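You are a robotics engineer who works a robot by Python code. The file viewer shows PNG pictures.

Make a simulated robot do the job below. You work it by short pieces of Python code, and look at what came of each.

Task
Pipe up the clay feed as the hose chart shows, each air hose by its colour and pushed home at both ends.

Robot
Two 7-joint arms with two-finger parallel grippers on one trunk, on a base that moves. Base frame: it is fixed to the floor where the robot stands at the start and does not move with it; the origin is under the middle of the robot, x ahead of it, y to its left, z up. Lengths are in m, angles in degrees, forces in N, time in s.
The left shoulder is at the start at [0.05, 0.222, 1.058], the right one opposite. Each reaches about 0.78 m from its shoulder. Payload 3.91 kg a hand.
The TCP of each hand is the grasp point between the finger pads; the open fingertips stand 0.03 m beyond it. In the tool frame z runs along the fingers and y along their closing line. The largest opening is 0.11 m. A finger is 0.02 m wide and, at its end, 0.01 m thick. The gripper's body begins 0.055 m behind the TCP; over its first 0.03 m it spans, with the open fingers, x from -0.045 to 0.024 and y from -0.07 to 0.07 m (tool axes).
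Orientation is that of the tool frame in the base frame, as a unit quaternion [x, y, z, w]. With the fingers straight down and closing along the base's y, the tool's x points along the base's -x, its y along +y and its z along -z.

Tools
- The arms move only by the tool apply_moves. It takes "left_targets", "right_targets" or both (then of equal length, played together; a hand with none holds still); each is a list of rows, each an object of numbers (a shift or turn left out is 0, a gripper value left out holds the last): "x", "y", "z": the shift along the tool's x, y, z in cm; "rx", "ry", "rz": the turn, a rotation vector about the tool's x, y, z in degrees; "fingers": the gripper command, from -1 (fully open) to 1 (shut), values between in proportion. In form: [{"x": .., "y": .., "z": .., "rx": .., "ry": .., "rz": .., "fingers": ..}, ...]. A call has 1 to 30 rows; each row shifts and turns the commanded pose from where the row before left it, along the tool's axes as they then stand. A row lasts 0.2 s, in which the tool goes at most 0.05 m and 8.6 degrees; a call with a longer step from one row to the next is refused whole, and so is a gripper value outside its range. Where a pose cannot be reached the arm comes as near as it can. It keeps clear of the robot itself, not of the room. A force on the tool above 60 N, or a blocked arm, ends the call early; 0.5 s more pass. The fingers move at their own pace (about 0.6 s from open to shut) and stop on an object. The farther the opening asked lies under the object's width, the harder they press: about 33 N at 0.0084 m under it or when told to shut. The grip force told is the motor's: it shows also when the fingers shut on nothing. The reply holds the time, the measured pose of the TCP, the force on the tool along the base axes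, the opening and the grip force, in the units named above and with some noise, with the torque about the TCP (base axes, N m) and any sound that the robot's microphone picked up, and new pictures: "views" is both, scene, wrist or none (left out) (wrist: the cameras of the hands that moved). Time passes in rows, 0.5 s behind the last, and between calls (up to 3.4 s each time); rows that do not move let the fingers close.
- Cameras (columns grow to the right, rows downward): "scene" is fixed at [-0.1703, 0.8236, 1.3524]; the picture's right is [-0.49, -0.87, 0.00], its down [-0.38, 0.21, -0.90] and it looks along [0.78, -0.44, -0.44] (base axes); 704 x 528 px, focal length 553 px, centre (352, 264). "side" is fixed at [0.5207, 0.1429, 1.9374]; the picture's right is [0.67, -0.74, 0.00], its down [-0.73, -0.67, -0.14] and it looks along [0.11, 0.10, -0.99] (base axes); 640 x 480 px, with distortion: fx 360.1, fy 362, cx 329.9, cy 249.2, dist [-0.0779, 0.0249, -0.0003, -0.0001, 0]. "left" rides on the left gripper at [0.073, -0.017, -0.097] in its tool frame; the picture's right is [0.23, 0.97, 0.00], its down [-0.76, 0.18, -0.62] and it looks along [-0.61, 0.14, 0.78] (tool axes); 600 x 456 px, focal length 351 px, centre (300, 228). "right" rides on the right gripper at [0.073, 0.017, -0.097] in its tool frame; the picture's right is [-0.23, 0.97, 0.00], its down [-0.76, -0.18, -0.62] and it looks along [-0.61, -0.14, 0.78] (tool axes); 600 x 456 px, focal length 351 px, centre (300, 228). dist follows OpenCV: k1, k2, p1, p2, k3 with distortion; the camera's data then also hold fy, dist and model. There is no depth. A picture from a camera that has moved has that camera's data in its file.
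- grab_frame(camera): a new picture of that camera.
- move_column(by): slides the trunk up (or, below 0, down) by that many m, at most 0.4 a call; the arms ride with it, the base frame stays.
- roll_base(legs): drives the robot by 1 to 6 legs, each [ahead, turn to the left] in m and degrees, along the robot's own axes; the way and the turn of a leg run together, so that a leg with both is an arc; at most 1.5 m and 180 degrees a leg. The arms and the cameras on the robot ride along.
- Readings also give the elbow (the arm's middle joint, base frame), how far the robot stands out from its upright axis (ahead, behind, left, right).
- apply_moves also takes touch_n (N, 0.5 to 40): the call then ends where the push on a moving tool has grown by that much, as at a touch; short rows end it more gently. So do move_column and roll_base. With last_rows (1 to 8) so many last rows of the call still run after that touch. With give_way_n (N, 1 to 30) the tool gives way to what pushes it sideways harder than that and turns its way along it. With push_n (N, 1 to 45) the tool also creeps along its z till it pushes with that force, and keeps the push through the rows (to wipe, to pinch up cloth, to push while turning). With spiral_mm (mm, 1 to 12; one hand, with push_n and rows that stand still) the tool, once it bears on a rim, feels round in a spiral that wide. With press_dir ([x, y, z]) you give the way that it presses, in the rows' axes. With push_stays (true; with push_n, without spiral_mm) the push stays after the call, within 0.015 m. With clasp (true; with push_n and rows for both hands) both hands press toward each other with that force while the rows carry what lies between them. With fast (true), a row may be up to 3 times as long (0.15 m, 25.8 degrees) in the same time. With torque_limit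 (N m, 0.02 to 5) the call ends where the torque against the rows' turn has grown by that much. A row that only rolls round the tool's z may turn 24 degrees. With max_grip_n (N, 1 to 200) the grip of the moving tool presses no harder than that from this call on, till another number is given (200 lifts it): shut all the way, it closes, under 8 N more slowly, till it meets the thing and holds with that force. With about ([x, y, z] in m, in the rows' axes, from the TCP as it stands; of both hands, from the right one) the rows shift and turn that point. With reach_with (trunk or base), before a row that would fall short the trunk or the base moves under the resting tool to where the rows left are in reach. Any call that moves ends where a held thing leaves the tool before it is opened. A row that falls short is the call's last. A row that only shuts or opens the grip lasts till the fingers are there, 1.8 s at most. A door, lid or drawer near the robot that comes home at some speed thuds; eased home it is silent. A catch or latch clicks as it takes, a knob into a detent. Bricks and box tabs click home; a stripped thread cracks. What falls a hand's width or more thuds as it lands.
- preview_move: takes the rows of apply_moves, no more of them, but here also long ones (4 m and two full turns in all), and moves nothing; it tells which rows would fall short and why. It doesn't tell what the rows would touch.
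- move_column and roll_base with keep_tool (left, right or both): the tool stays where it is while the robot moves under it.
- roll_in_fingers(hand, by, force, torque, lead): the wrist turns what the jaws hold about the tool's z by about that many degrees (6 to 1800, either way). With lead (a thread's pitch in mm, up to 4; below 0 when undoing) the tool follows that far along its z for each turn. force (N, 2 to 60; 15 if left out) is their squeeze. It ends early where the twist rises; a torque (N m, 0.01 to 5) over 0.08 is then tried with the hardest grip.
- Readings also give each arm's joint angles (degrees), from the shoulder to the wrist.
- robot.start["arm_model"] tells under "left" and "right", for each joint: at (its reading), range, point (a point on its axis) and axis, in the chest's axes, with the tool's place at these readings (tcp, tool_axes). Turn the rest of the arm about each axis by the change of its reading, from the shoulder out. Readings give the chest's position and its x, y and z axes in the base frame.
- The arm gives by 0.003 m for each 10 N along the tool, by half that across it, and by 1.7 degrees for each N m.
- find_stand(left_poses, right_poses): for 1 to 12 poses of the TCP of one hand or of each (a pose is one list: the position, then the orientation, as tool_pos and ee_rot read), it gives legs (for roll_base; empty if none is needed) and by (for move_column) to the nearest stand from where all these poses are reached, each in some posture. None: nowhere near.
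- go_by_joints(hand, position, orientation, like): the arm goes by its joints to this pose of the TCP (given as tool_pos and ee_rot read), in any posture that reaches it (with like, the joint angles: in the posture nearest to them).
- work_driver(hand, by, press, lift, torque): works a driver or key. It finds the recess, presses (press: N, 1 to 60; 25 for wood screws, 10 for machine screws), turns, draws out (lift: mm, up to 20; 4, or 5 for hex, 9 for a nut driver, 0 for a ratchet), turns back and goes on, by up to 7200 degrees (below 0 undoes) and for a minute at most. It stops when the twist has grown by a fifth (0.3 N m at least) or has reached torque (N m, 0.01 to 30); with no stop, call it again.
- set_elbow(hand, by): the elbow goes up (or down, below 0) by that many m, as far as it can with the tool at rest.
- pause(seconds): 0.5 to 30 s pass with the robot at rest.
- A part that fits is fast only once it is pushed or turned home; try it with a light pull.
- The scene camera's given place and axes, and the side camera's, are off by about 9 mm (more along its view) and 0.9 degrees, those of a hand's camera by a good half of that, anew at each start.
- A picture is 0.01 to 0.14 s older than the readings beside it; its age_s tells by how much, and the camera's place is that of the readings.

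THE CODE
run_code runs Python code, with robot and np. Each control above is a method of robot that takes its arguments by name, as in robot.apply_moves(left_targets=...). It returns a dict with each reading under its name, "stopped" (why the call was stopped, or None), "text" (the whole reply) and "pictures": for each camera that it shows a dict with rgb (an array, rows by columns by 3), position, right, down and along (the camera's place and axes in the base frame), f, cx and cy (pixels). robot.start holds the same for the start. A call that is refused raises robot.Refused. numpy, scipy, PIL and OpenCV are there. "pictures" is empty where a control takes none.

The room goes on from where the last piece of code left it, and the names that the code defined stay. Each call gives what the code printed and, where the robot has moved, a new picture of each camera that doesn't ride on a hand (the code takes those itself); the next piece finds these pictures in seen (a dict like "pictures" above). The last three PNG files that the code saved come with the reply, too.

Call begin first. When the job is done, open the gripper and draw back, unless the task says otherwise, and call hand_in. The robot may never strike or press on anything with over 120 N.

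Request:
begin()

```text
The code runs in /workdir/runs/start0.
clock: 0.0
left_tool_pos: [0.2764, 0.2949, 1.1063]
left_ee_rot: [0.0, 1.0, 0.0, 0.001]
left_force: [-0.2, 0.0, -0.2]
left_torque: [-0.03, -0.03, -0.02]
left_gripper_width: 0.1102
left_grip_force: 0.0
left_joint angles: [5.0, 123.8, 29.8, 117.9, -43.3, 99.9, -140.0]
left_elbow: [0.0511, 0.4631, 1.2323]
right_tool_pos: [0.4036, -0.0039, 1.1376]
right_ee_rot: [0.0, 1.0, 0.0, 0.0]
right_force: [0.3, 0.2, -0.3]
right_torque: [-0.01, 0.02, 0.0]
right_gripper_width: 0.11
right_grip_force: 0.2
right_joint angles: [117.2, 8.2, -74.2, 72.8, -67.8, 115.2, -106.6]
right_elbow: [0.3134, -0.2485, 1.2017]
trunk travel left (down, up): [-0.3, 0.182]
robot x, y, heading: [-0.0029, -0.0011, -0.0]
stands out: [0.448, 0.293, 0.539, 0.314]
chest position: [-0.0005, -0.0001, 1.0574]
chest axes: [[1.0, 0.0, 0.0], [0.0, 1.0, 0.0], [0.0, 0.0, 1.0]]
at 0 s; pictures: scene, side
```

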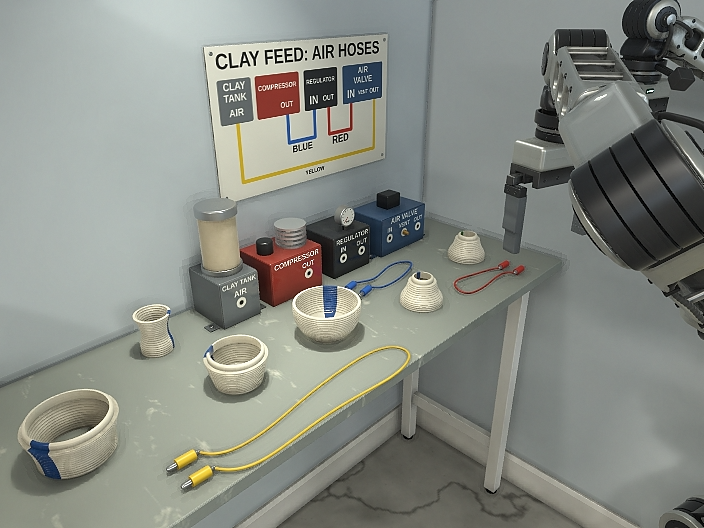

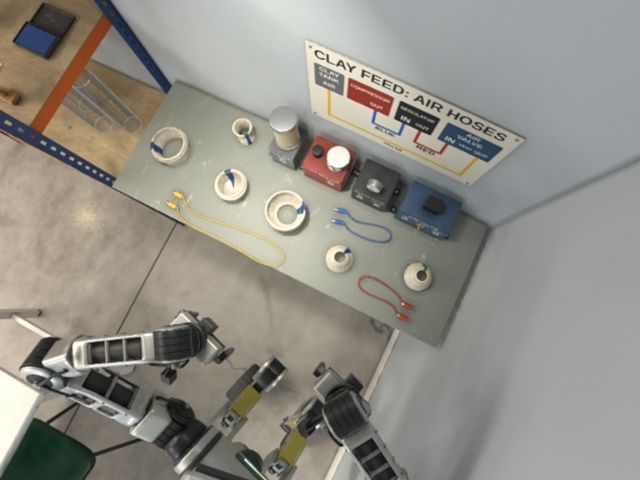

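```python
import numpy as np, cv2, json
from PIL import Image
print(robot.start.keys())
for k,v in robot.start.items():
    if k not in('pictures','text'): print(k,v)
for c,p in robot.start['pictures'].items():
    print(c,{k:v for k,v in p.items() if k!='rgb'})
sc=robot.start['pictures']['scene']['rgb']; sd=robot.start['pictures']['side']['rgb']
Image.fromarray(sc[20:360,170:560]).resize((1170,1020),Image.LANCZOS).save('a.png')
Image.fromarray(sd[60:360,100:520]).resize((1260,900),Image.LANCZOS).save('b.png')
```

```text
dict_keys(['stopped', 'text', 'clock', 'left_tool_pos', 'left_ee_rot', 'left_force', 'left_torque', 'left_gripper_width', 'left_grip_force', 'left_joint angles', 'left_elbow', 'right_tool_pos', 'right_ee_rot', 'right_force', 'right_torque', 'right_gripper_width', 'right_grip_force', 'right_joint angles', 'right_elbow', 'trunk travel left (down, up)', 'robot x, y, heading', 'stands out', 'chest position', 'chest axes', 'pictures', 'arm_model'])
stopped None
clock 0.0
left_tool_pos [0.2764, 0.2949, 1.1063]
left_ee_rot [0.0, 1.0, 0.0, 0.001]
left_force [-0.2, 0.0, -0.2]
left_torque [-0.03, -0.03, -0.02]
left_gripper_width 0.1102
left_grip_force 0.0
left_joint angles [5.0, 123.8, 29.8, 117.9, -43.3, 99.9, -140.0]
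left_elbow [0.0511, 0.4631, 1.2323]
right_tool_pos [0.4036, -0.0039, 1.1376]
right_ee_rot [0.0, 1.0, 0.0, 0.0]
right_force [0.3, 0.2, -0.3]
right_torque [-0.01, 0.02, 0.0]
right_gripper_width 0.11
right_grip_force 0.2
right_joint angles [117.2, 8.2, -74.2, 72.8, -67.8, 115.2, -106.6]
right_elbow [0.3134, -0.2485, 1.2017]
trunk travel left (down, up) [-0.3, 0.182]
robot x, y, heading [-0.0029, -0.0011, -0.0]
stands out [0.448, 0.293, 0.539, 0.314]
chest position [-0.0005, -0.0001, 1.0574]
chest axes [[1.0, 0.0, 0.0], [0.0, 1.0, 0.0], [0.0, 0.0, 1.0]]
arm_model {'left': {'at': [4.98, 123.79, 29.8, 117.87, -43.27, 99.86, -140.02], 'range': [[-66.0, 170.0], [-23.0, 147.0], [-147.0, 147.0], [2.0, 144.0], [-164.0, 164.0], [-115.0, 115.0], [-172.0, 172.0]], 'point': [[0.05, 0.1578, 0.0], [0.05, 0.2222, 0.0], [0.0457, 0.2964, 0.0495], [0.0522, 0.464, 0.1746], [0.1287, 0.4178, 0.2048], [0.2766, 0.2939, 0.2383], [0.2766, 0.2939, 0.1833]], 'axis': [[0.0, -1.0, 0.0], [0.9962, 0.0, 0.0868], [0.0483, -0.8311, -0.554], [0.5577, 0.4826, -0.6753], [-0.7551, 0.6328, -0.1713], [0.6423, 0.7664, -0.0001], [0.0, 0.0001, 1.0]], 'slides': [False, False, False, False, False, False, False], 'tcp': [0.2766, 0.2939, 0.0483], 'tool_axes': [[-1.0, -0.0003, 0.0], [-0.0003, 1.0, -0.0001], [0.0, -0.0001, -1.0]]}, 'right': {'at': [117.22, 8.2, -74.2, 72.75, -67.8, 115.16, -106.64], 'range': [[-66.0, 170.0], [-23.0, 147.0], [-147.0, 147.0], [2.0, 144.0], [-164.0, 164.0], [-115.0, 115.0], [-172.0, 172.0]], 'point': [[0.05, -0.1578, 0.0], [0.05, -0.2222, 0.0], [0.1286, -0.235, 0.0404], [0.3119, -0.2456, 0.1408], [0.3525, -0.1741, 0.1869], [0.4032, -0.0043, 0.2702], [0.4032, -0.0042, 0.2152]], 'axis': [[0.0, -1.0, 0.0], [0.4574, 0.0, -0.8893], [0.8802, -0.1427, 0.4527], [-0.4747, -0.2695, 0.8379], [0.2586, 0.8672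, 0.4255], [-0.9583, 0.2857, 0.0001], [0.0, 0.0003, -1.0]], 'slides': [False, False, False, False, False, False, False], 'tcp': [0.4032, -0.0042, 0.0802], 'tool_axes': [[-1.0, -0.0007, 0.0], [-0.0007, 1.0, 0.0003], [0.0, 0.0003, -1.0]]}}
scene {'position': array([-0.1703,  0.8236,  1.3524]), 'right': array([-0.4879, -0.8729,  0.    ]), 'down': array([-0.3833,  0.2142, -0.8984]), 'along': array([ 0.7842, -0.4384, -0.4391]), 'f': 552.6, 'cx': 352.0, 'cy': 264.0, 'age_s': 0.092}
right {'position': array([0.3319, 0.0132, 1.2355]), 'right': array([0.2272, 0.9739, 0.    ]), 'down': array([ 0.7614, -0.1776,  0.6235]), 'along': array([ 0.6072, -0.1415, -0.7818]), 'f': 351.0, 'cx': 300.0, 'cy': 228.0, 'age_s': 0.023}
left {'position': array([0.2015, 0.2755, 1.2037]), 'right': array([-2.277e-01,  9.738e-01, -6.000e-04]), 'down': array([0.7616, 0.1785, 0.6229]), 'along': array([ 0.6067,  0.1413, -0.7823]), 'f': 351.0, 'cx': 300.0, 'cy': 228.0, 'age_s': 0.03}
side {'position': array([0.5207, 0.1429, 1.9374]), 'right': array([ 0.6744, -0.7383,  0.    ]), 'down': array([-0.7307, -0.6674, -0.144 ]), 'along': array([ 0.1063,  0.0971, -0.9896]), 'f': 360.1, 'cx': 329.9, 'cy': 249.2, 'fy': 362.0, 'dist': array([-0.0779,  0.0249, -0.0003, -0.0001,  0.    ]), 'model': 'radial', 'age_s': 0.072}
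at 0 s; pictures: a.png, b.png
```

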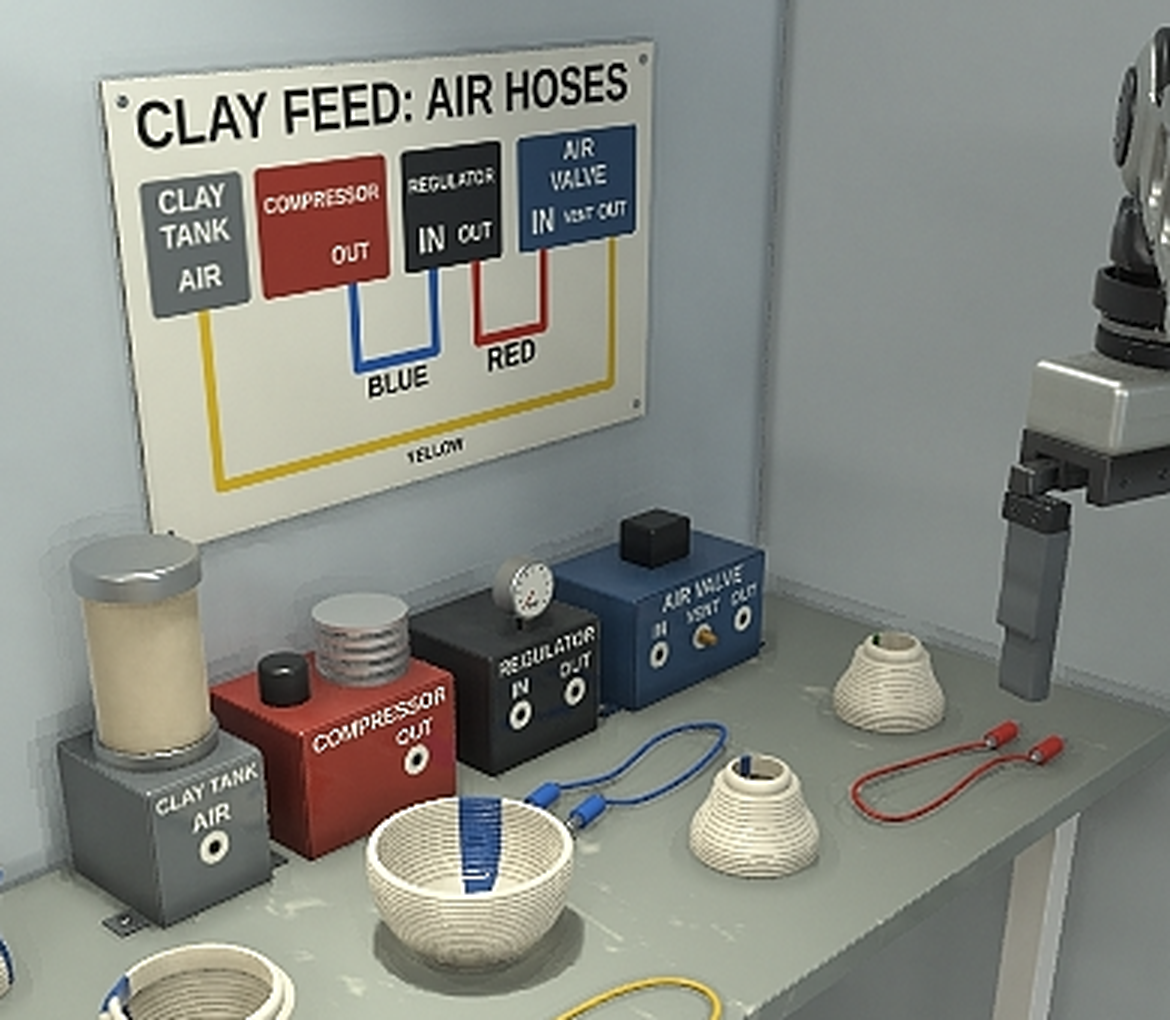

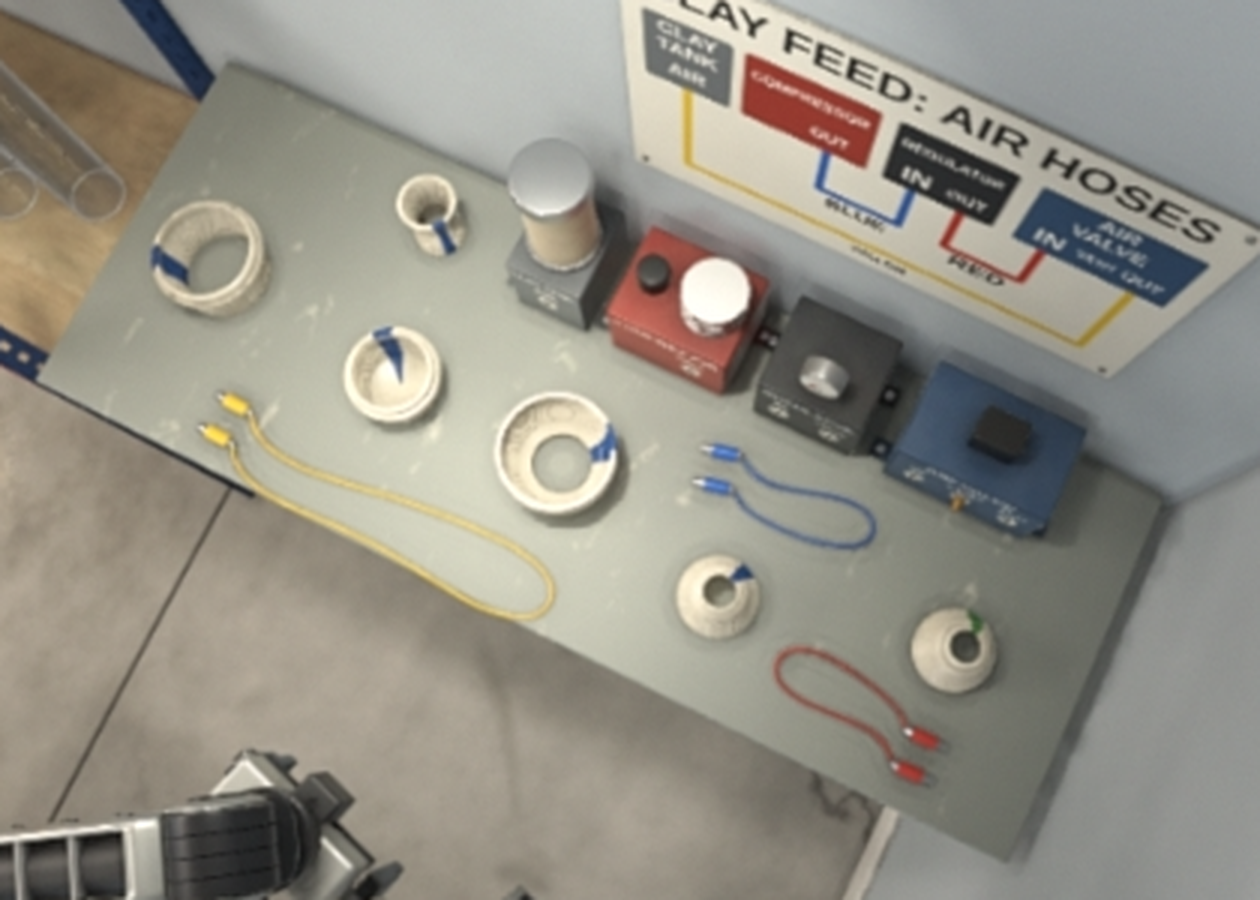

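```python
from scipy.spatial.transform import Rotation as Rot
np.set_printoptions(precision=4,suppress=True,linewidth=150)
def ray(p,u,v):
    if 'dist' in p:
        K=np.array([[p['f'],0,p['cx']],[0,p.get('fy',p['f']),p['cy']],[0,0,1]])
        x,y=cv2.undistortPoints(np.array([[[u,v]]],float),K,np.array(p['dist']))[0,0]
    else: x,y=(u-p['cx'])/p['f'],(v-p['cy'])/p['f']
    d=x*np.array(p['right'])+y*np.array(p['down'])+np.array(p['along'])
    return np.array(p['position']),d/np.linalg.norm(d)
def proj(p,X):
    d=np.array(X)-p['position']; z=d@p['along']; x=d@p['right']/z; y=d@p['down']/z
    if 'dist' in p:
        k1,k2,p1,p2,k3=p['dist']; r2=x*x+y*y; s=1+k1*r2+k2*r2*r2
        x,y=x*s+2*p1*x*y+p2*(r2+2*x*x),y*s+p1*(r2+2*y*y)+2*p2*x*y
    return np.array([p['cx']+p['f']*x,p['cy']+p.get('fy',p['f'])*y])
def tri(obs):
    A=np.zeros((3,3));b=np.zeros(3);R=[]
    for p,u,v in obs:
        o,d=ray(p,u,v);M=np.eye(3)-np.outer(d,d);A+=M;b+=M@o;R.append((o,M))
    X=np.linalg.solve(A,b)
    return X,[round(float(np.linalg.norm(M@(X-o))),4) for o,M in R]
def onz(p,u,v,z):
    o,d=ray(p,u,v);return o+d*(z-o[2])/d[2]
S0=robot.start['pictures']['scene'];D0=robot.start['pictures']['side']
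def A(u,v):return (S0,170+u/3,20+v/3)
def B(u,v):return (D0,100+u/3,60+v/3)
pts={'tank':(A(214,847),B(548,301)),'comp':(A(417,760),B(692,373)),'rin':(A(520,714),B(778,411)),'rout':(A(575,691),B(829,435)),
'vin':(A(659,654),B(909,478)),'vout':(A(743,618),B(1008,519)),'blue1':(A(543,797),B(724,453)),'blue2':(A(588,811),B(716,486)),
'red1':(A(1003,735),B(924,739)),'red2':(A(1047,750),B(909,772)),
'y1':((S0,186,459),B(235,404)),'y2':((S0,201,476),B(216,435)),'cornerFR':((S0,566,261),B(1010,860)),'cornerBR':(A(768,580),B(1166,500)),
'bowl':(A(470,848),B(556,453)),'pot1':(A(757,770),B(719,592)),'pot2':(A(893,642),B(965,647)),'pot3':((S0,238,351),B(392,374)),'tanktop':(A(135,555),B(550,178))}
for k,o in pts.items():print(k,*tri(o))
for c in ['left','right']:Image.fromarray(robot.start['pictures'][c]['rgb']).save(c+'.png')
```

```text
tank [0.7504 0.5605 0.816 ] [0.005, 0.005]
comp [0.7973 0.3913 0.8152] [0.0028, 0.0028]
rin [0.8269 0.2933 0.817 ] [0.0043, 0.0043]
rout [0.8442 0.2355 0.8162] [0.0044, 0.0044]
vin [0.8665 0.1426 0.819 ] [0.0033, 0.0033]
vout [0.9044 0.0344 0.8159] [0.0049, 0.0049]
blue1 [0.761  0.3103 0.7814] [0.0044, 0.0044]
blue2 [0.7278 0.2921 0.7808] [0.0045, 0.0045]
red1 [ 0.6748 -0.0541  0.7804] [0.0041, 0.0041]
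red2 [ 0.638  -0.0647  0.7807] [0.004, 0.004]
y1 [0.4346 0.7518 0.7821] [0.0055, 0.0055]
y2 [0.3952 0.7421 0.782 ] [0.0056, 0.0056]
cornerFR [ 0.6376 -0.2118  0.7695] [0.01, 0.01]
cornerBR [ 1.048  -0.091   0.7813] [0.0116, 0.0116]
bowl [0.6316 0.4326 0.8381] [0.0031, 0.0031]
pot1 [0.639  0.2096 0.8325] [0.0031, 0.0031]
pot2 [ 0.767  -0.0155  0.8334] [0.0035, 0.0035]
pot3 [0.5764 0.6241 0.8296] [0.0042, 0.0042]
tanktop [0.8017 0.5747 1.0017] [0.003, 0.003]
at 0 s; pictures: left.png, right.png
```

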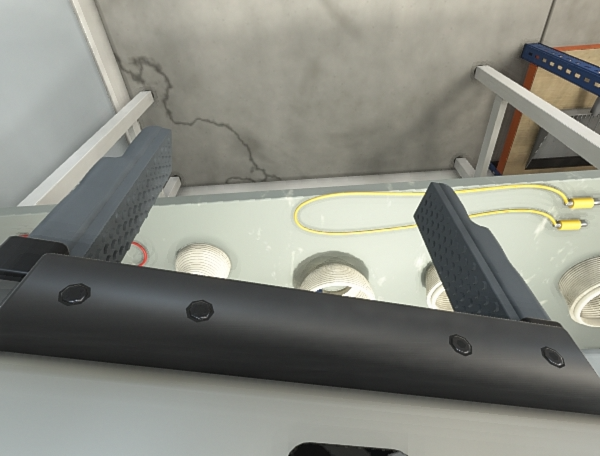

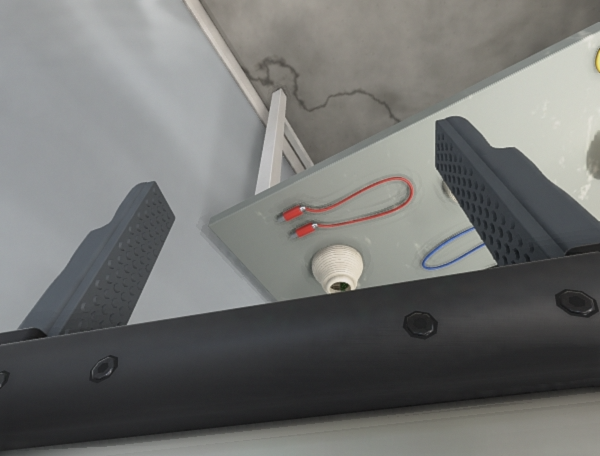

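```python
TH=np.radians(16.3)
RT=Rot.from_euler('z',TH).as_matrix()   # bench -> base
def T(X):return RT.T@np.array(X,float)
def W(X):return RT@np.array(X,float)
for k,o in pts.items():print(k,T(tri(o)[0]))
for uv in [(395,335),(360,405),(327,478)]:print('wall foot',T(onz(D0,*uv,0.0)))
for uv in [(112,186),(176,81),(489,227),(437,346)]:print('table',T(onz(D0,*uv,0.772)))
for uv in [(170,93),(112,186),(0,118)]:print('shelf',T(onz(D0,*uv,0.6)))
print('leg',T(onz(S0,492,491,0)),T(onz(S0,408,438,0)))
for n,o in {'tank tl':(A(153,790),B(508,268)),'comp tl':(A(303,738),B(606,315)),'comp tr':(A(455,674),B(724,372)),'reg tl':(A(490,655),B(757,392)),'reg tr':(A(598,614),B(862,438)),'valve tl':(A(637,598),B(890,455)),'valve tr':(A(764,550),B(1050,517)),'gauge':(A(530,587),B(820,383)),'fins':(A(360,610),B(716,292)),'vent':(A(712,640),B(957,505))}.items():
    X,e=tri(o);print(n,T(X),e)
AM=robot.start['arm_model']
def fk(hand,q,chest=None):
    m=AM[hand];R=np.eye(3);t=np.zeros(3);P=[];Ax=[]
    for i in range(7):
        a=np.array(m['axis'][i]);a=a/np.linalg.norm(a);p=np.array(m['point'][i])
        P.append(R@p+t);Ax.append(R@a)
        Ri=Rot.from_rotvec(a*np.radians(q[i]-m['at'][i])).as_matrix()
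        t=R@(p-Ri@p)+t;R=R@Ri
    tcp=R@np.array(m['tcp'])+t;Rt=R@np.array(m['tool_axes']).T
    if chest is not None:
        c,Rc=chest;P=[Rc@p+c for p in P];tcp=Rc@tcp+c;Rt=Rc@Rt;Ax=[Rc@a for a in Ax]
    return tcp,Rt,np.array(P),np.array(Ax)
for h in['left','right']:
    print(fk(h,[0]*7)[:3]);print(fk(h,[0]*7)[3])
```

```text
tank [0.8776 0.3274 0.816 ]
comp [0.8751 0.1518 0.8152]
rin [0.876  0.0494 0.817 ]
rout [ 0.8763 -0.0109  0.8162]
vin [ 0.8717 -0.1064  0.819 ]
vout [ 0.8777 -0.2208  0.8159]
blue1 [0.8175 0.0842 0.7814]
blue2 [0.7805 0.0761 0.7808]
red1 [ 0.6325 -0.2413  0.7804]
red2 [ 0.5942 -0.2412  0.7807]
y1 [0.6281 0.5996 0.7821]
y2 [0.5876 0.6013 0.782 ]
cornerFR [ 0.5525 -0.3822  0.7695]
cornerBR [ 0.9804 -0.3814  0.7813]
bowl [0.7276 0.238  0.8381]
pot1 [0.6722 0.0218 0.8325]
pot2 [ 0.7319 -0.2301  0.8334]
pot3 [0.7284 0.4372 0.8296]
tanktop [0.9308 0.3266 1.0017]
wall foot [ 0.5347 -0.3951  0.    ]
wall foot [ 0.132  -0.3828  0.    ]
wall foot [-0.27   -0.3894  0.    ]
table [0.5578 0.8381 0.772 ]
table [0.9961 0.8343 0.772 ]
table [ 0.9938 -0.3801  0.772 ]
table [ 0.5639 -0.3772  0.772 ]
shelf [1.0057 0.9535 0.6   ]
shelf [0.5604 0.9631 0.6   ]
shelf [0.6017 1.566  0.6   ]
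leg [ 0.6074 -0.3161  0.    ] [ 0.9302 -0.3105  0.    ]
tank tl [0.8758 0.366  0.8725] [0.0032, 0.0032]
comp tl [0.8753 0.2511 0.8681] [0.0039, 0.0039]
comp tr [0.8736 0.1146 0.8711] [0.0029, 0.0029]
reg tl [0.8715 0.0772 0.8737] [0.0007, 0.0007]
reg tr [ 0.875  -0.0401  0.8714] [0.0005, 0.0005]
valve tl [ 0.8677 -0.074   0.8777] [0.0026, 0.0026]
valve tr [ 0.8817 -0.2491  0.8694] [0.0056, 0.0056]
gauge [0.8937 0.0197 0.9061] [0.0037, 0.0037]
fins [0.9306 0.1524 0.9152] [0.0032, 0.0032]
vent [ 0.8672 -0.1658  0.8152] [0.0052, 0.0052]
(array([ 0.05  ,  0.2222, -0.7756]), array([[-1.    , -0.0001,  0.    ],
       [-0.0001,  1.    , -0.0001],
       [-0.    , -0.0001, -1.    ]]), array([[ 0.05  ,  0.1578,  0.    ],
       [ 0.05  ,  0.2222,  0.    ],
       [ 0.05  ,  0.2222, -0.0893],
       [ 0.07  ,  0.2222, -0.2976],
       [ 0.0499,  0.2222, -0.3898],
       [ 0.05  ,  0.2222, -0.5856],
       [ 0.05  ,  0.2222, -0.6406]]))
[[ 0.     -1.      0.    ]
 [ 1.      0.     -0.    ]
 [ 0.      0.0001  1.    ]
 [ 0.     -1.      0.    ]
 [-0.      0.0001  1.    ]
 [ 0.0001 -1.      0.0001]
 [-0.      0.0001  1.    ]]
(array([ 0.05  , -0.2224, -0.7755]), array([[-1.    ,  0.0001,  0.0001],
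       [ 0.0001,  1.    , -0.0002],
       [-0.0001, -0.0002, -1.    ]]), array([[ 0.05  , -0.1578,  0.    ],
       [ 0.05  , -0.2222,  0.    ],
       [ 0.05  , -0.2223, -0.0893],
       [ 0.07  , -0.2223, -0.2976],
       [ 0.0501, -0.2224, -0.3897],
       [ 0.0501, -0.2223, -0.5855],
       [ 0.05  , -0.2224, -0.6405]]))
[[ 0.     -1.      0.    ]
 [-1.      0.      0.    ]
 [-0.     -0.0001 -1.    ]
 [-0.     -1.      0.0001]
 [ 0.     -0.0002 -1.    ]
 [-0.0002 -1.      0.0002]
 [ 0.0001 -0.0002 -1.    ]]
at 0 s; pictures: none, as the robot has not moved
```

```python
Image.fromarray(sd[280:480,0:440]).resize((1320,600),Image.LANCZOS).save('a.png')
for uv,z in [((42,390),0.75),((0,368),0.75),((95,460),0.45),((40,418),0.45),((40,313),0.0),((75,403),0),((140,440),0)]:print(uv,T(onz(D0,*uv,z)))
for uv in [(672,505),(690,500),(672,527)]:print(uv,onz(S0,*uv,0.1),onz(S0,*uv,0.2))
def Rb(yaw,tilt):
    # tool orientation in the base frame: plug axis heading yaw (bench frame), hand leaning back by tilt
    return RT@Rot.from_euler('z',yaw,degrees=True).as_matrix()@Rot.from_euler('y',-tilt,degrees=True).as_matrix()@np.diag([-1.,1,-1])
print(RT.T@Rb(0,25))
def P7(X,R):return list(map(float,W(X)))+list(map(float,Rot.from_matrix(R).as_quat()))
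r=robot.find_stand(right_poses=[P7([0.78,0.076,0.80],Rb(90,22)),P7([0.85,0.15,0.84],Rb(0,22)),P7([0.85,0.05,0.84],Rb(0,22)),P7([0.61,-0.24,0.80],Rb(-90,22)),P7([0.85,-0.11,0.84],Rb(0,22))])
print(r['text'])
```

```text
(42, 390) [-0.1446  0.7158  0.75  ]
(0, 368) [-0.1521  0.8842  0.75  ]
(95, 460) [-0.4486  0.5598  0.45  ]
(40, 418) [-0.4164  0.8487  0.45  ]
(40, 313) [-0.233   1.4001  0.    ]
(75, 403) [-0.5486  0.9742  0.    ]
(140, 440) [-0.5462  0.5655  0.    ]
(672, 505) [ 0.3339 -0.4583  0.1   ] [ 0.2936 -0.3559  0.2   ]
(690, 500) [ 0.32   -0.5172  0.1   ] [ 0.2808 -0.4101  0.2   ]
(672, 527) [ 0.291 -0.393  0.1  ] [ 0.2542 -0.2959  0.2   ]
[[-0.9063  0.      0.4226]
 [ 0.      1.      0.    ]
 [-0.4226  0.     -0.9063]]
legs: [[0.0, 45.0], [0.4243, 0.0], [0.0, -45.0]]
by: 0.0
at 0 s; pictures: scene, side, a.png
```

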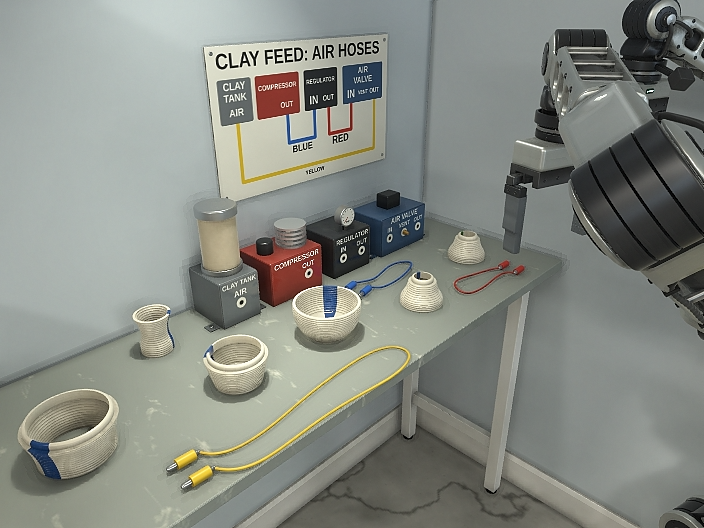

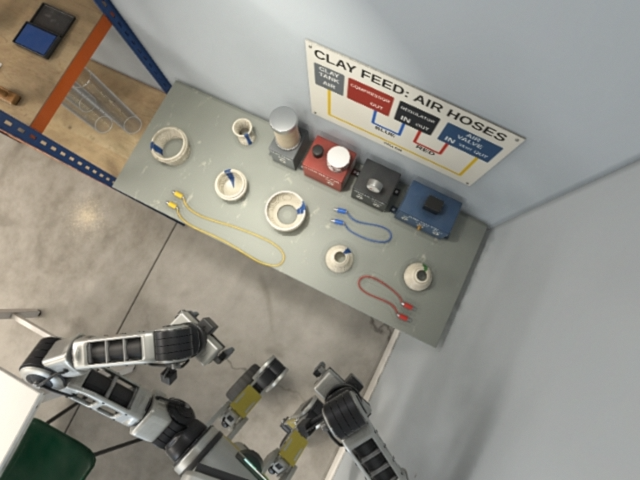

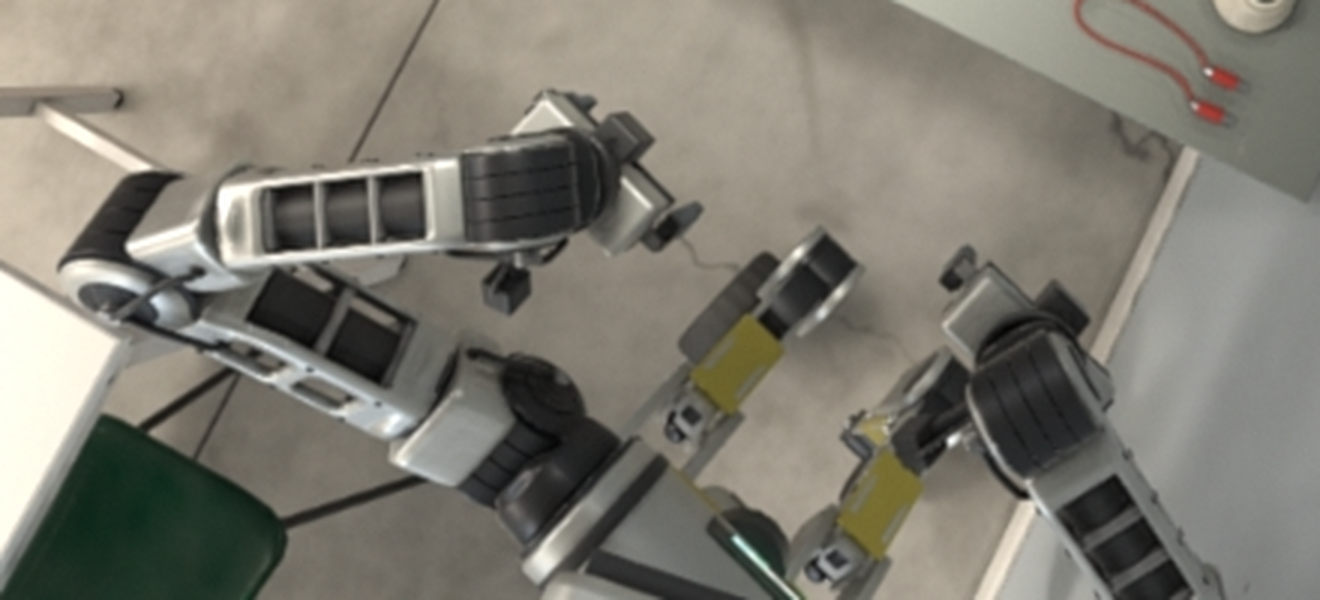

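```python
last={}
def upd(r,show=False):
    for k,v in r.items():
        if k not in('pictures','text'):last[k]=v
    if r.get('stopped'):print('STOPPED:',r['stopped'])
    if show:print(r['text'])
    return r
upd(robot.start)
r=upd(robot.roll_base(legs=[[0.08,40],[0.08,35],[0.17,0],[0,-58.7]]),True)
x,y,hd=last['robot x, y, heading'];print(T([x,y,0]),hd-16.3)
```

```text
clock: 7.6
left_tool_pos: [0.3425, 0.6205, 1.1074]
left_ee_rot: [-0.146, 0.989, 0.0, 0.0]
left_force: [-0.4, 0.5, -0.1]
left_torque: [0.01, 0.01, 0.0]
left_gripper_width: 0.1102
left_grip_force: 0.0
left_joint angles: [4.9, 123.9, 29.9, 117.8, -43.2, 99.8, -140.0]
left_elbow: [0.0803, 0.7188, 1.2327]
right_tool_pos: [0.5498, 0.3735, 1.138]
right_ee_rot: [-0.147, 0.989, 0.0, 0.0]
right_force: [-0.7, -1.0, 0.2]
right_torque: [0.01, 0.01, 0.03]
right_gripper_width: 0.11
right_grip_force: 0.0
right_joint angles: [117.2, 8.3, -74.1, 72.9, -67.8, 115.2, -106.6]
right_elbow: [0.5329, 0.1139, 1.1976]
trunk travel left (down, up): [-0.3, 0.182]
robot x, y, heading: [0.1639, 0.2608, 17.0]
stands out: [0.448, 0.293, 0.538, 0.314]
chest position: [0.1638, 0.2594, 1.0574]
chest axes: [[0.9569, 0.2905, 0.0], [-0.2905, 0.9569, -0.0001], [-0.0001, 0.0001, 1.0]]
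[0.2305 0.2043 0.    ] 0.6999999999999993
at 8 s; pictures: scene, side
```

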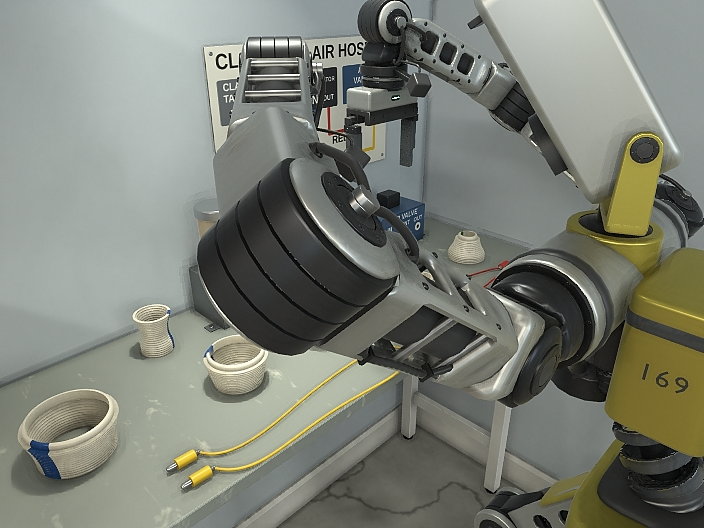

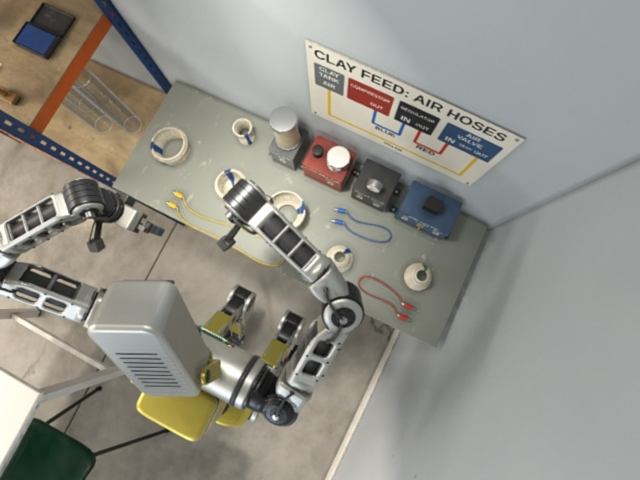

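```python
from scipy.optimize import least_squares
def chest():return np.array(last['chest position']),np.array(last['chest axes']).T
def pose(h):return np.array(last[h+'_tool_pos']),Rot.from_quat(last[h+'_ee_rot']).as_matrix()
for h in['left','right']:
    t,R,P,_=fk(h,last[h+'_joint angles'],chest());print(t,pose(h)[0],P[3],last[h+'_elbow'])
def ik(h,Xb,R,q0,ch=None,wq=1e-4,ez=None):
    ch=ch or chest();rg=np.array(AM[h]['range']);X=W(Xb);q0=np.clip(np.array(q0,float),rg[:,0]+1,rg[:,1]-1)
    def f(q):
        t,Rt,P,_=fk(h,q,ch)
        e=[*(t-X)*10,*Rot.from_matrix(R.T@Rt).as_rotvec(),*(q-q0)*wq]
        if ez is not None:e.append((P[3][2]-ez)*0.3)
        return e
    s=least_squares(f,q0,bounds=(rg[:,0],rg[:,1]))
    t,Rt,P,_=fk(h,s.x,ch)
    return s.x,np.linalg.norm(t-X),np.degrees(np.linalg.norm(Rot.from_matrix(R.T@Rt).as_rotvec())),T(P[3])
tasks={'blue':([0.78,0.07,0.80],Rb(90,22)),'comp':([0.85,0.15,0.84],Rb(0,22)),'rin':([0.85,0.05,0.84],Rb(0,22)),'red':([0.61,-0.23,0.80],Rb(-90,22)),'vin':([0.85,-0.11,0.84],Rb(0,22)),'vout':([0.85,-0.22,0.84],Rb(0,22))}
for q0 in ([60,50,-60,60,-90,60,-170],[60,50,-60,60,90,-60,10]):
  for k,(X,R) in tasks.items():
    q,e,a,el=ik('right',X,R,q0,ez=1.04);print(k,q.round(0),round(e,4),round(a,1),el)
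```

```text
[0.3435 0.6206 1.1061] [0.3425 0.6205 1.1074] [0.0792 0.7183 1.2324] [0.0803, 0.7188, 1.2327]
[0.5506 0.372  1.1378] [0.5498 0.3735 1.138 ] [0.5337 0.1145 1.1981] [0.5329, 0.1139, 1.1976]
blue [ 114.   26. -147.   98. -108.   15. -172.] 0.0102 28.2 [ 0.539  -0.1375  1.1519]
comp [  86.   12.  -92.   61. -109.   72. -127.] 0.0 0.0 [ 0.5776 -0.0558  1.0384]
rin [  86.   27.  -92.   70. -108.   70. -133.] 0.0 0.0 [ 0.557  -0.1334  1.0383]
red [  74.   77.  -88.  111. -116.   92.  -54.] 0.0 0.0 [ 0.3673 -0.3037  1.035 ]
vin [  85.   45.  -90.   69. -102.   66. -153.] 0.0 0.0 [ 0.5093 -0.2112  1.0378]
vout [  87.   50.  -93.   56.  -92.   62. -172.] 0.0003 0.6 [ 0.4909 -0.2315  1.045 ]
blue [ 86.  32. -99.  69. 110. -65. -58.] 0.0 0.0 [ 0.5452 -0.158   1.0359]
comp [ 86.  12. -92.  60.  71. -72.  53.] 0.0 0.0 [ 0.5777 -0.0556  1.0384]
rin [ 86.  27. -92.  70.  72. -70.  47.] 0.0 0.0 [ 0.557  -0.1332  1.0383]
red [ 74.  77. -88. 111.  64. -92. 126.] 0.0 0.0 [ 0.3675 -0.3037  1.035 ]
vin [ 85.  45. -90.  68.  78. -66.  27.] 0.0 0.0 [ 0.5094 -0.211   1.0378]
vout [ 84.  50. -88.  55.  86. -64.   7.] 0.0 0.0 [ 0.4912 -0.2306  1.0372]
at 8 s; pictures: none, as the robot has not moved
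```

```python
def quat(R):return [float(a) for a in Rot.from_matrix(R).as_quat()]
def status(h):
    p,R=pose(h);Rt=RT.T@R
    print(h,'tcp',T(p),'z',Rt[:,2].round(3),'y',Rt[:,1].round(3),'F',T(last[h+'_force']).round(1),'w',last[h+'_gripper_width'],'g',last[h+'_grip_force'],'q',last[h+'_joint angles'],'el',T(last[h+'_elbow']).round(3))
PICS={}
def snap(c,name=None,save=True,scale=2):
    r=robot.grab_frame(camera=c);upd(r);p=r['pictures'][c]
    if c in('left','right'):p['tool']=pose(c)
    if name:PICS[name]=p
    if save:
        im=Image.fromarray(p['rgb'])
        if c in('left','right'):im=im.rotate(180)
        im.resize((im.width*scale,im.height*scale),Image.LANCZOS).save((name or c)+'.png')
    return p
q,e,a,el=ik('right',[0.68,0.05,1.08],Rb(0,22),[86,27,-92,70,72,-70,47],ez=1.12);print(q,e,a,el)
r=upd(robot.go_by_joints(hand='right',position=list(map(float,W([0.68,0.05,1.08]))),orientation=quat(Rb(0,22)),like=list(map(float,q))))
status('right');status('left')
p=snap('right','r0')
```

```text
[ 103.3306   38.8537  -67.1327  104.9435   87.672  -108.6989   64.8873] 1.7784398232719428e-06 0.0010221340353075187 [ 0.519  -0.1886  1.1211]
right tcp [0.679  0.0497 1.0798] z [ 0.379  0.003 -0.925] y [0.001 1.    0.004] F [ 0.9 -0.2  0.1] w 0.11 g 0.1 q [102.4, 39.0, -66.1, 105.4, 87.1, -109.1, 65.0] el [ 0.519 -0.189  1.12 ]
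left tcp [0.503  0.4992 1.1075] z [ 0.  0. -1.] y [-0.009  1.     0.   ] F [-0.  -0.4 -0.2] w 0.1102 g 0.1 q [4.9, 123.8, 29.9, 117.9, -43.3, 99.7, -139.9] el [0.276 0.668 1.232]
at 13 s; pictures: scene, side, r0.png
```

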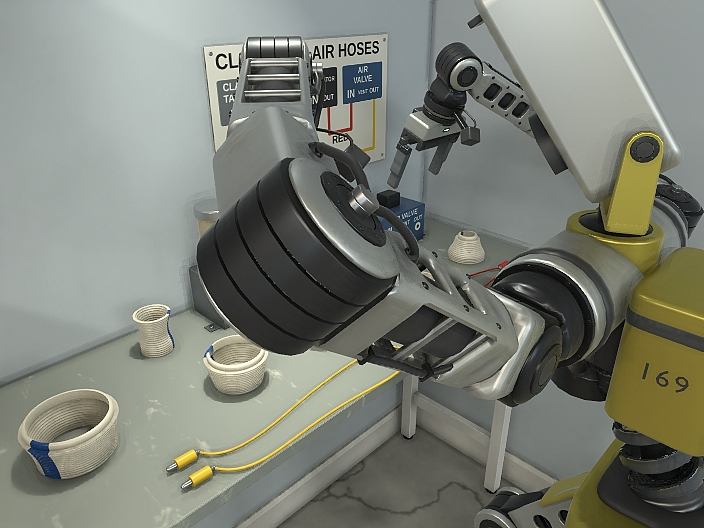

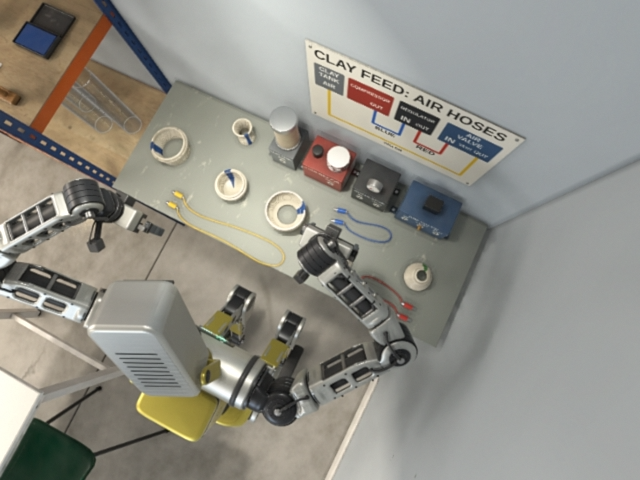

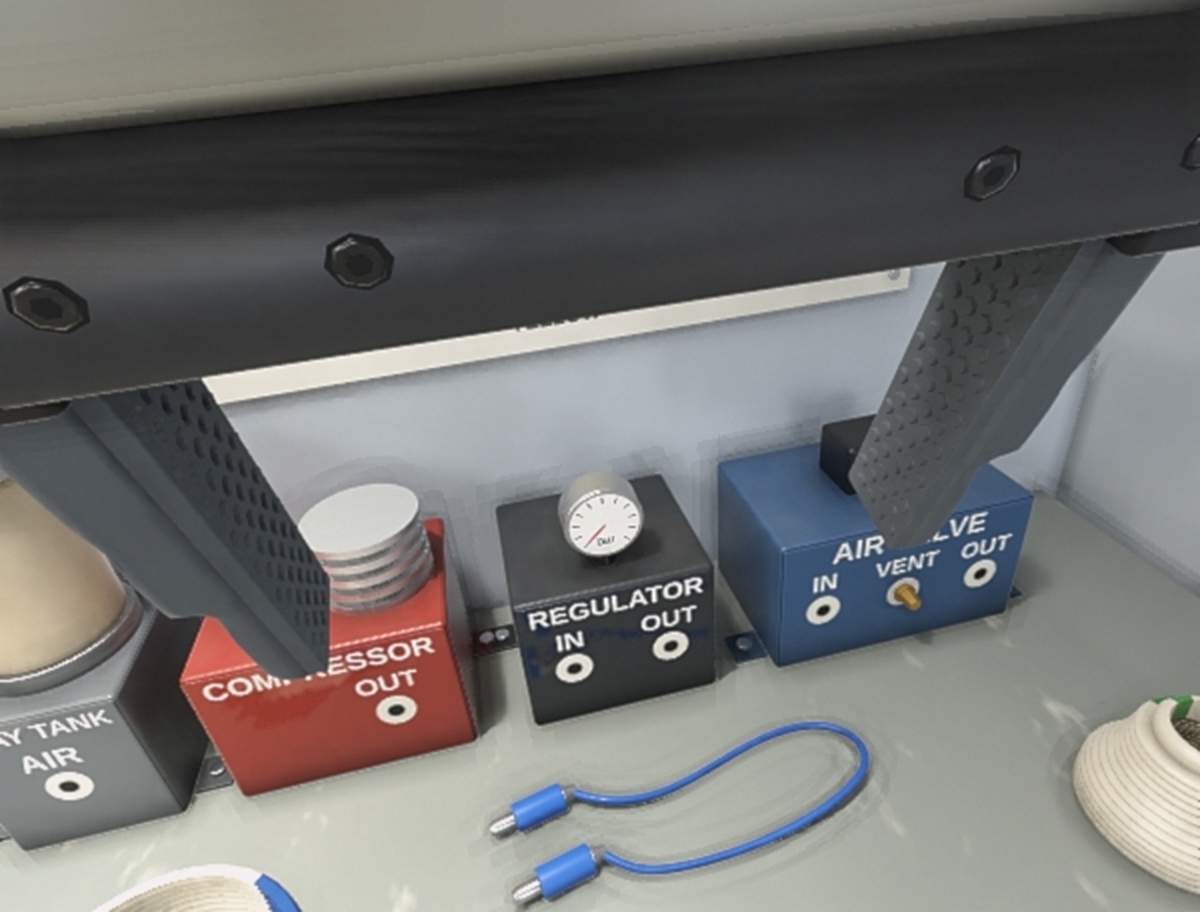

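```python
from scipy.spatial.transform import Slerp
def rows_to(p0,R0,way,step=0.04,ang=7.5,n=None):
    rows=[];p,R=p0,R0
    for X,Rn in way:
        d=np.linalg.norm(X-p);rv=Rot.from_matrix(R.T@Rn).as_rotvec()
        k=n or max(1,int(np.ceil(max(d/step,np.degrees(np.linalg.norm(rv))/ang))))
        pa,Ra=p,R
        for i in range(1,k+1):
            pi=pa+(X-pa)*i/k;Ri=Ra@Rot.from_rotvec(rv*i/k).as_matrix()
            s=R.T@(pi-p)*100;w=np.degrees(Rot.from_matrix(R.T@Ri).as_rotvec())
            rows.append(dict(zip(['x','y','z','rx','ry','rz'],map(float,[*s,*w]))));p,R=pi,Ri
    return rows
def act(h,rows,**kw):
    r=robot.apply_moves(**{h+'_targets':rows},**kw);upd(r)
    extra=[l for l in r['text'].split('\n') if not any(l.startswith(s) for s in('clock','left_','right_','trunk travel','robot x','stands','chest'))]
    if extra:print('>>',extra)
    return r
def goto(h,Xb,R=None,step=0.03,ang=6,fingers=None,**kw):
    p0,R0=pose(h);R=R0 if R is None else R
    rows=rows_to(p0,R0,[(W(Xb),R)],step,ang)
    if fingers is not None:rows[0]['fingers']=fingers
    for i in range(0,len(rows),30):
        r=act(h,rows[i:i+30],**kw)
        if r['stopped']:break
    return r
def rest(h,n=8,s=0.5):
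    # mean pose over a few readings
    ps=[];qs=[]
    for i in range(n):
        upd(robot.grab_frame(camera=h));p,R=pose(h);ps.append(p);qs.append(R)
    return np.mean(ps,0),Rot.from_matrix(np.array(qs)).mean().as_matrix(),np.std(ps,0)
views=[([0.76,0.12,0.98],0,22),([0.78,0.20,0.98],20,15),([0.76,0.08,0.96],25,35),([0.78,0.02,0.95],-25,30),([0.78,-0.10,0.97],0,15),([0.77,-0.10,0.96],25,32),([0.80,0.10,0.93],0,25)]
for i,(X,yw,tl) in enumerate(views):
    goto('right',X,Rb(yw,tl));upd(robot.pause(seconds=0.5));status('right');snap('right','r%d'%(i+1),save=False)
print(rest('right'))
def sheet(names,fn='a.png',cols=3):
    ims=[np.rot90(PICS[n]['rgb'],2) for n in names]
    while len(ims)%cols:ims.append(ims[0]*0)
    Image.fromarray(np.vstack([np.hstack(ims[i:i+cols]) for i in range(0,len(ims),cols)])).save(fn)
sheet(['r%d'%i for i in range(8)])
```

```text
>> ["right joints allow a turn about the tool's z of: [110.0, -230.0]"]
right tcp [0.7605 0.1171 0.9813] z [ 0.371 -0.002 -0.929] y [ 0.001  1.    -0.001] F [ 0.2 -0.5  0. ] w 0.11 g 0.0 q [96.8, 26.6, -80.7, 90.6, 76.4, -92.9, 63.2] el [ 0.554 -0.13   1.096]
>> ["right joints allow a turn about the tool's z of: [130.0, -210.0]"]
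right tcp [0.7805 0.203  0.9778] z [ 0.245  0.089 -0.965] y [-0.344  0.939 -0.   ] F [0.  0.5 0.5] w 0.11 g 0.1 q [97.5, 9.8, -80.4, 67.9, 83.4, -91.1, 38.3] el [ 0.574 -0.044  1.096]
>> ["right joints allow a turn about the tool's z of: [140.0, -210.0]"]
right tcp [0.7614 0.0791 0.9598] z [ 0.517  0.242 -0.821] y [-0.424  0.906  0.001] F [-0.4 -0.5 -1. ] w 0.11 g 0.1 q [89.0, 43.7, -77.7, 105.2, 71.4, -73.5, 38.0] el [ 0.513 -0.208  1.059]
>> ["right joints allow a turn about the tool's z of: [100.0, -260.0]"]
right tcp [0.7784 0.0195 0.9507] z [ 0.456 -0.214 -0.864] y [0.426 0.905 0.   ] F [-0.1 -0.6 -0.7] w 0.11 g 0.0 q [93.3, 36.8, -84.0, 96.4, 63.4, -94.4, 82.4] el [ 0.534 -0.176  1.075]
>> ["right joints allow a turn about the tool's z of: [140.0, -200.0]"]
right tcp [ 0.7792 -0.0995  0.9698] z [ 0.255  0.003 -0.967] y [0.001 1.    0.004] F [ 0.1 -0.1  1.6] w 0.11 g 0.0 q [93.6, 50.6, -77.2, 82.6, 82.5, -93.1, 31.7] el [ 0.488 -0.234  1.075]
>> ["right joints allow a turn about the tool's z of: [160.0, -180.0]"]
right tcp [ 0.7697 -0.0998  0.961 ] z [ 0.478  0.223 -0.85 ] y [-0.427  0.904 -0.003] F [ 0.5 -0.3 -0.5] w 0.11 g 0.1 q [85.2, 63.8, -71.8, 96.0, 85.2, -72.6, 7.2] el [ 0.434 -0.276  1.049]
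>> ["right joints allow a turn about the tool's z of: [170.0, -230.0]"]
right tcp [0.8012 0.1008 0.928 ] z [ 0.426 -0.002 -0.905] y [-0.001  1.    -0.002] F [ 0.6  0.5 -0.2] w 0.11 g 0.1 q [89.3, 27.1, -81.2, 85.7, 67.2, -85.3, 58.3] el [ 0.555 -0.133  1.059]
(array([0.7407, 0.3216, 0.928 ]), array([[-0.8681, -0.2815,  0.409 ],
       [-0.2556,  0.9596,  0.118 ],
       [-0.4256, -0.0021, -0.9049]]), array([0., 0., 0.]))
at 28 s; pictures: scene, side, a.png
```

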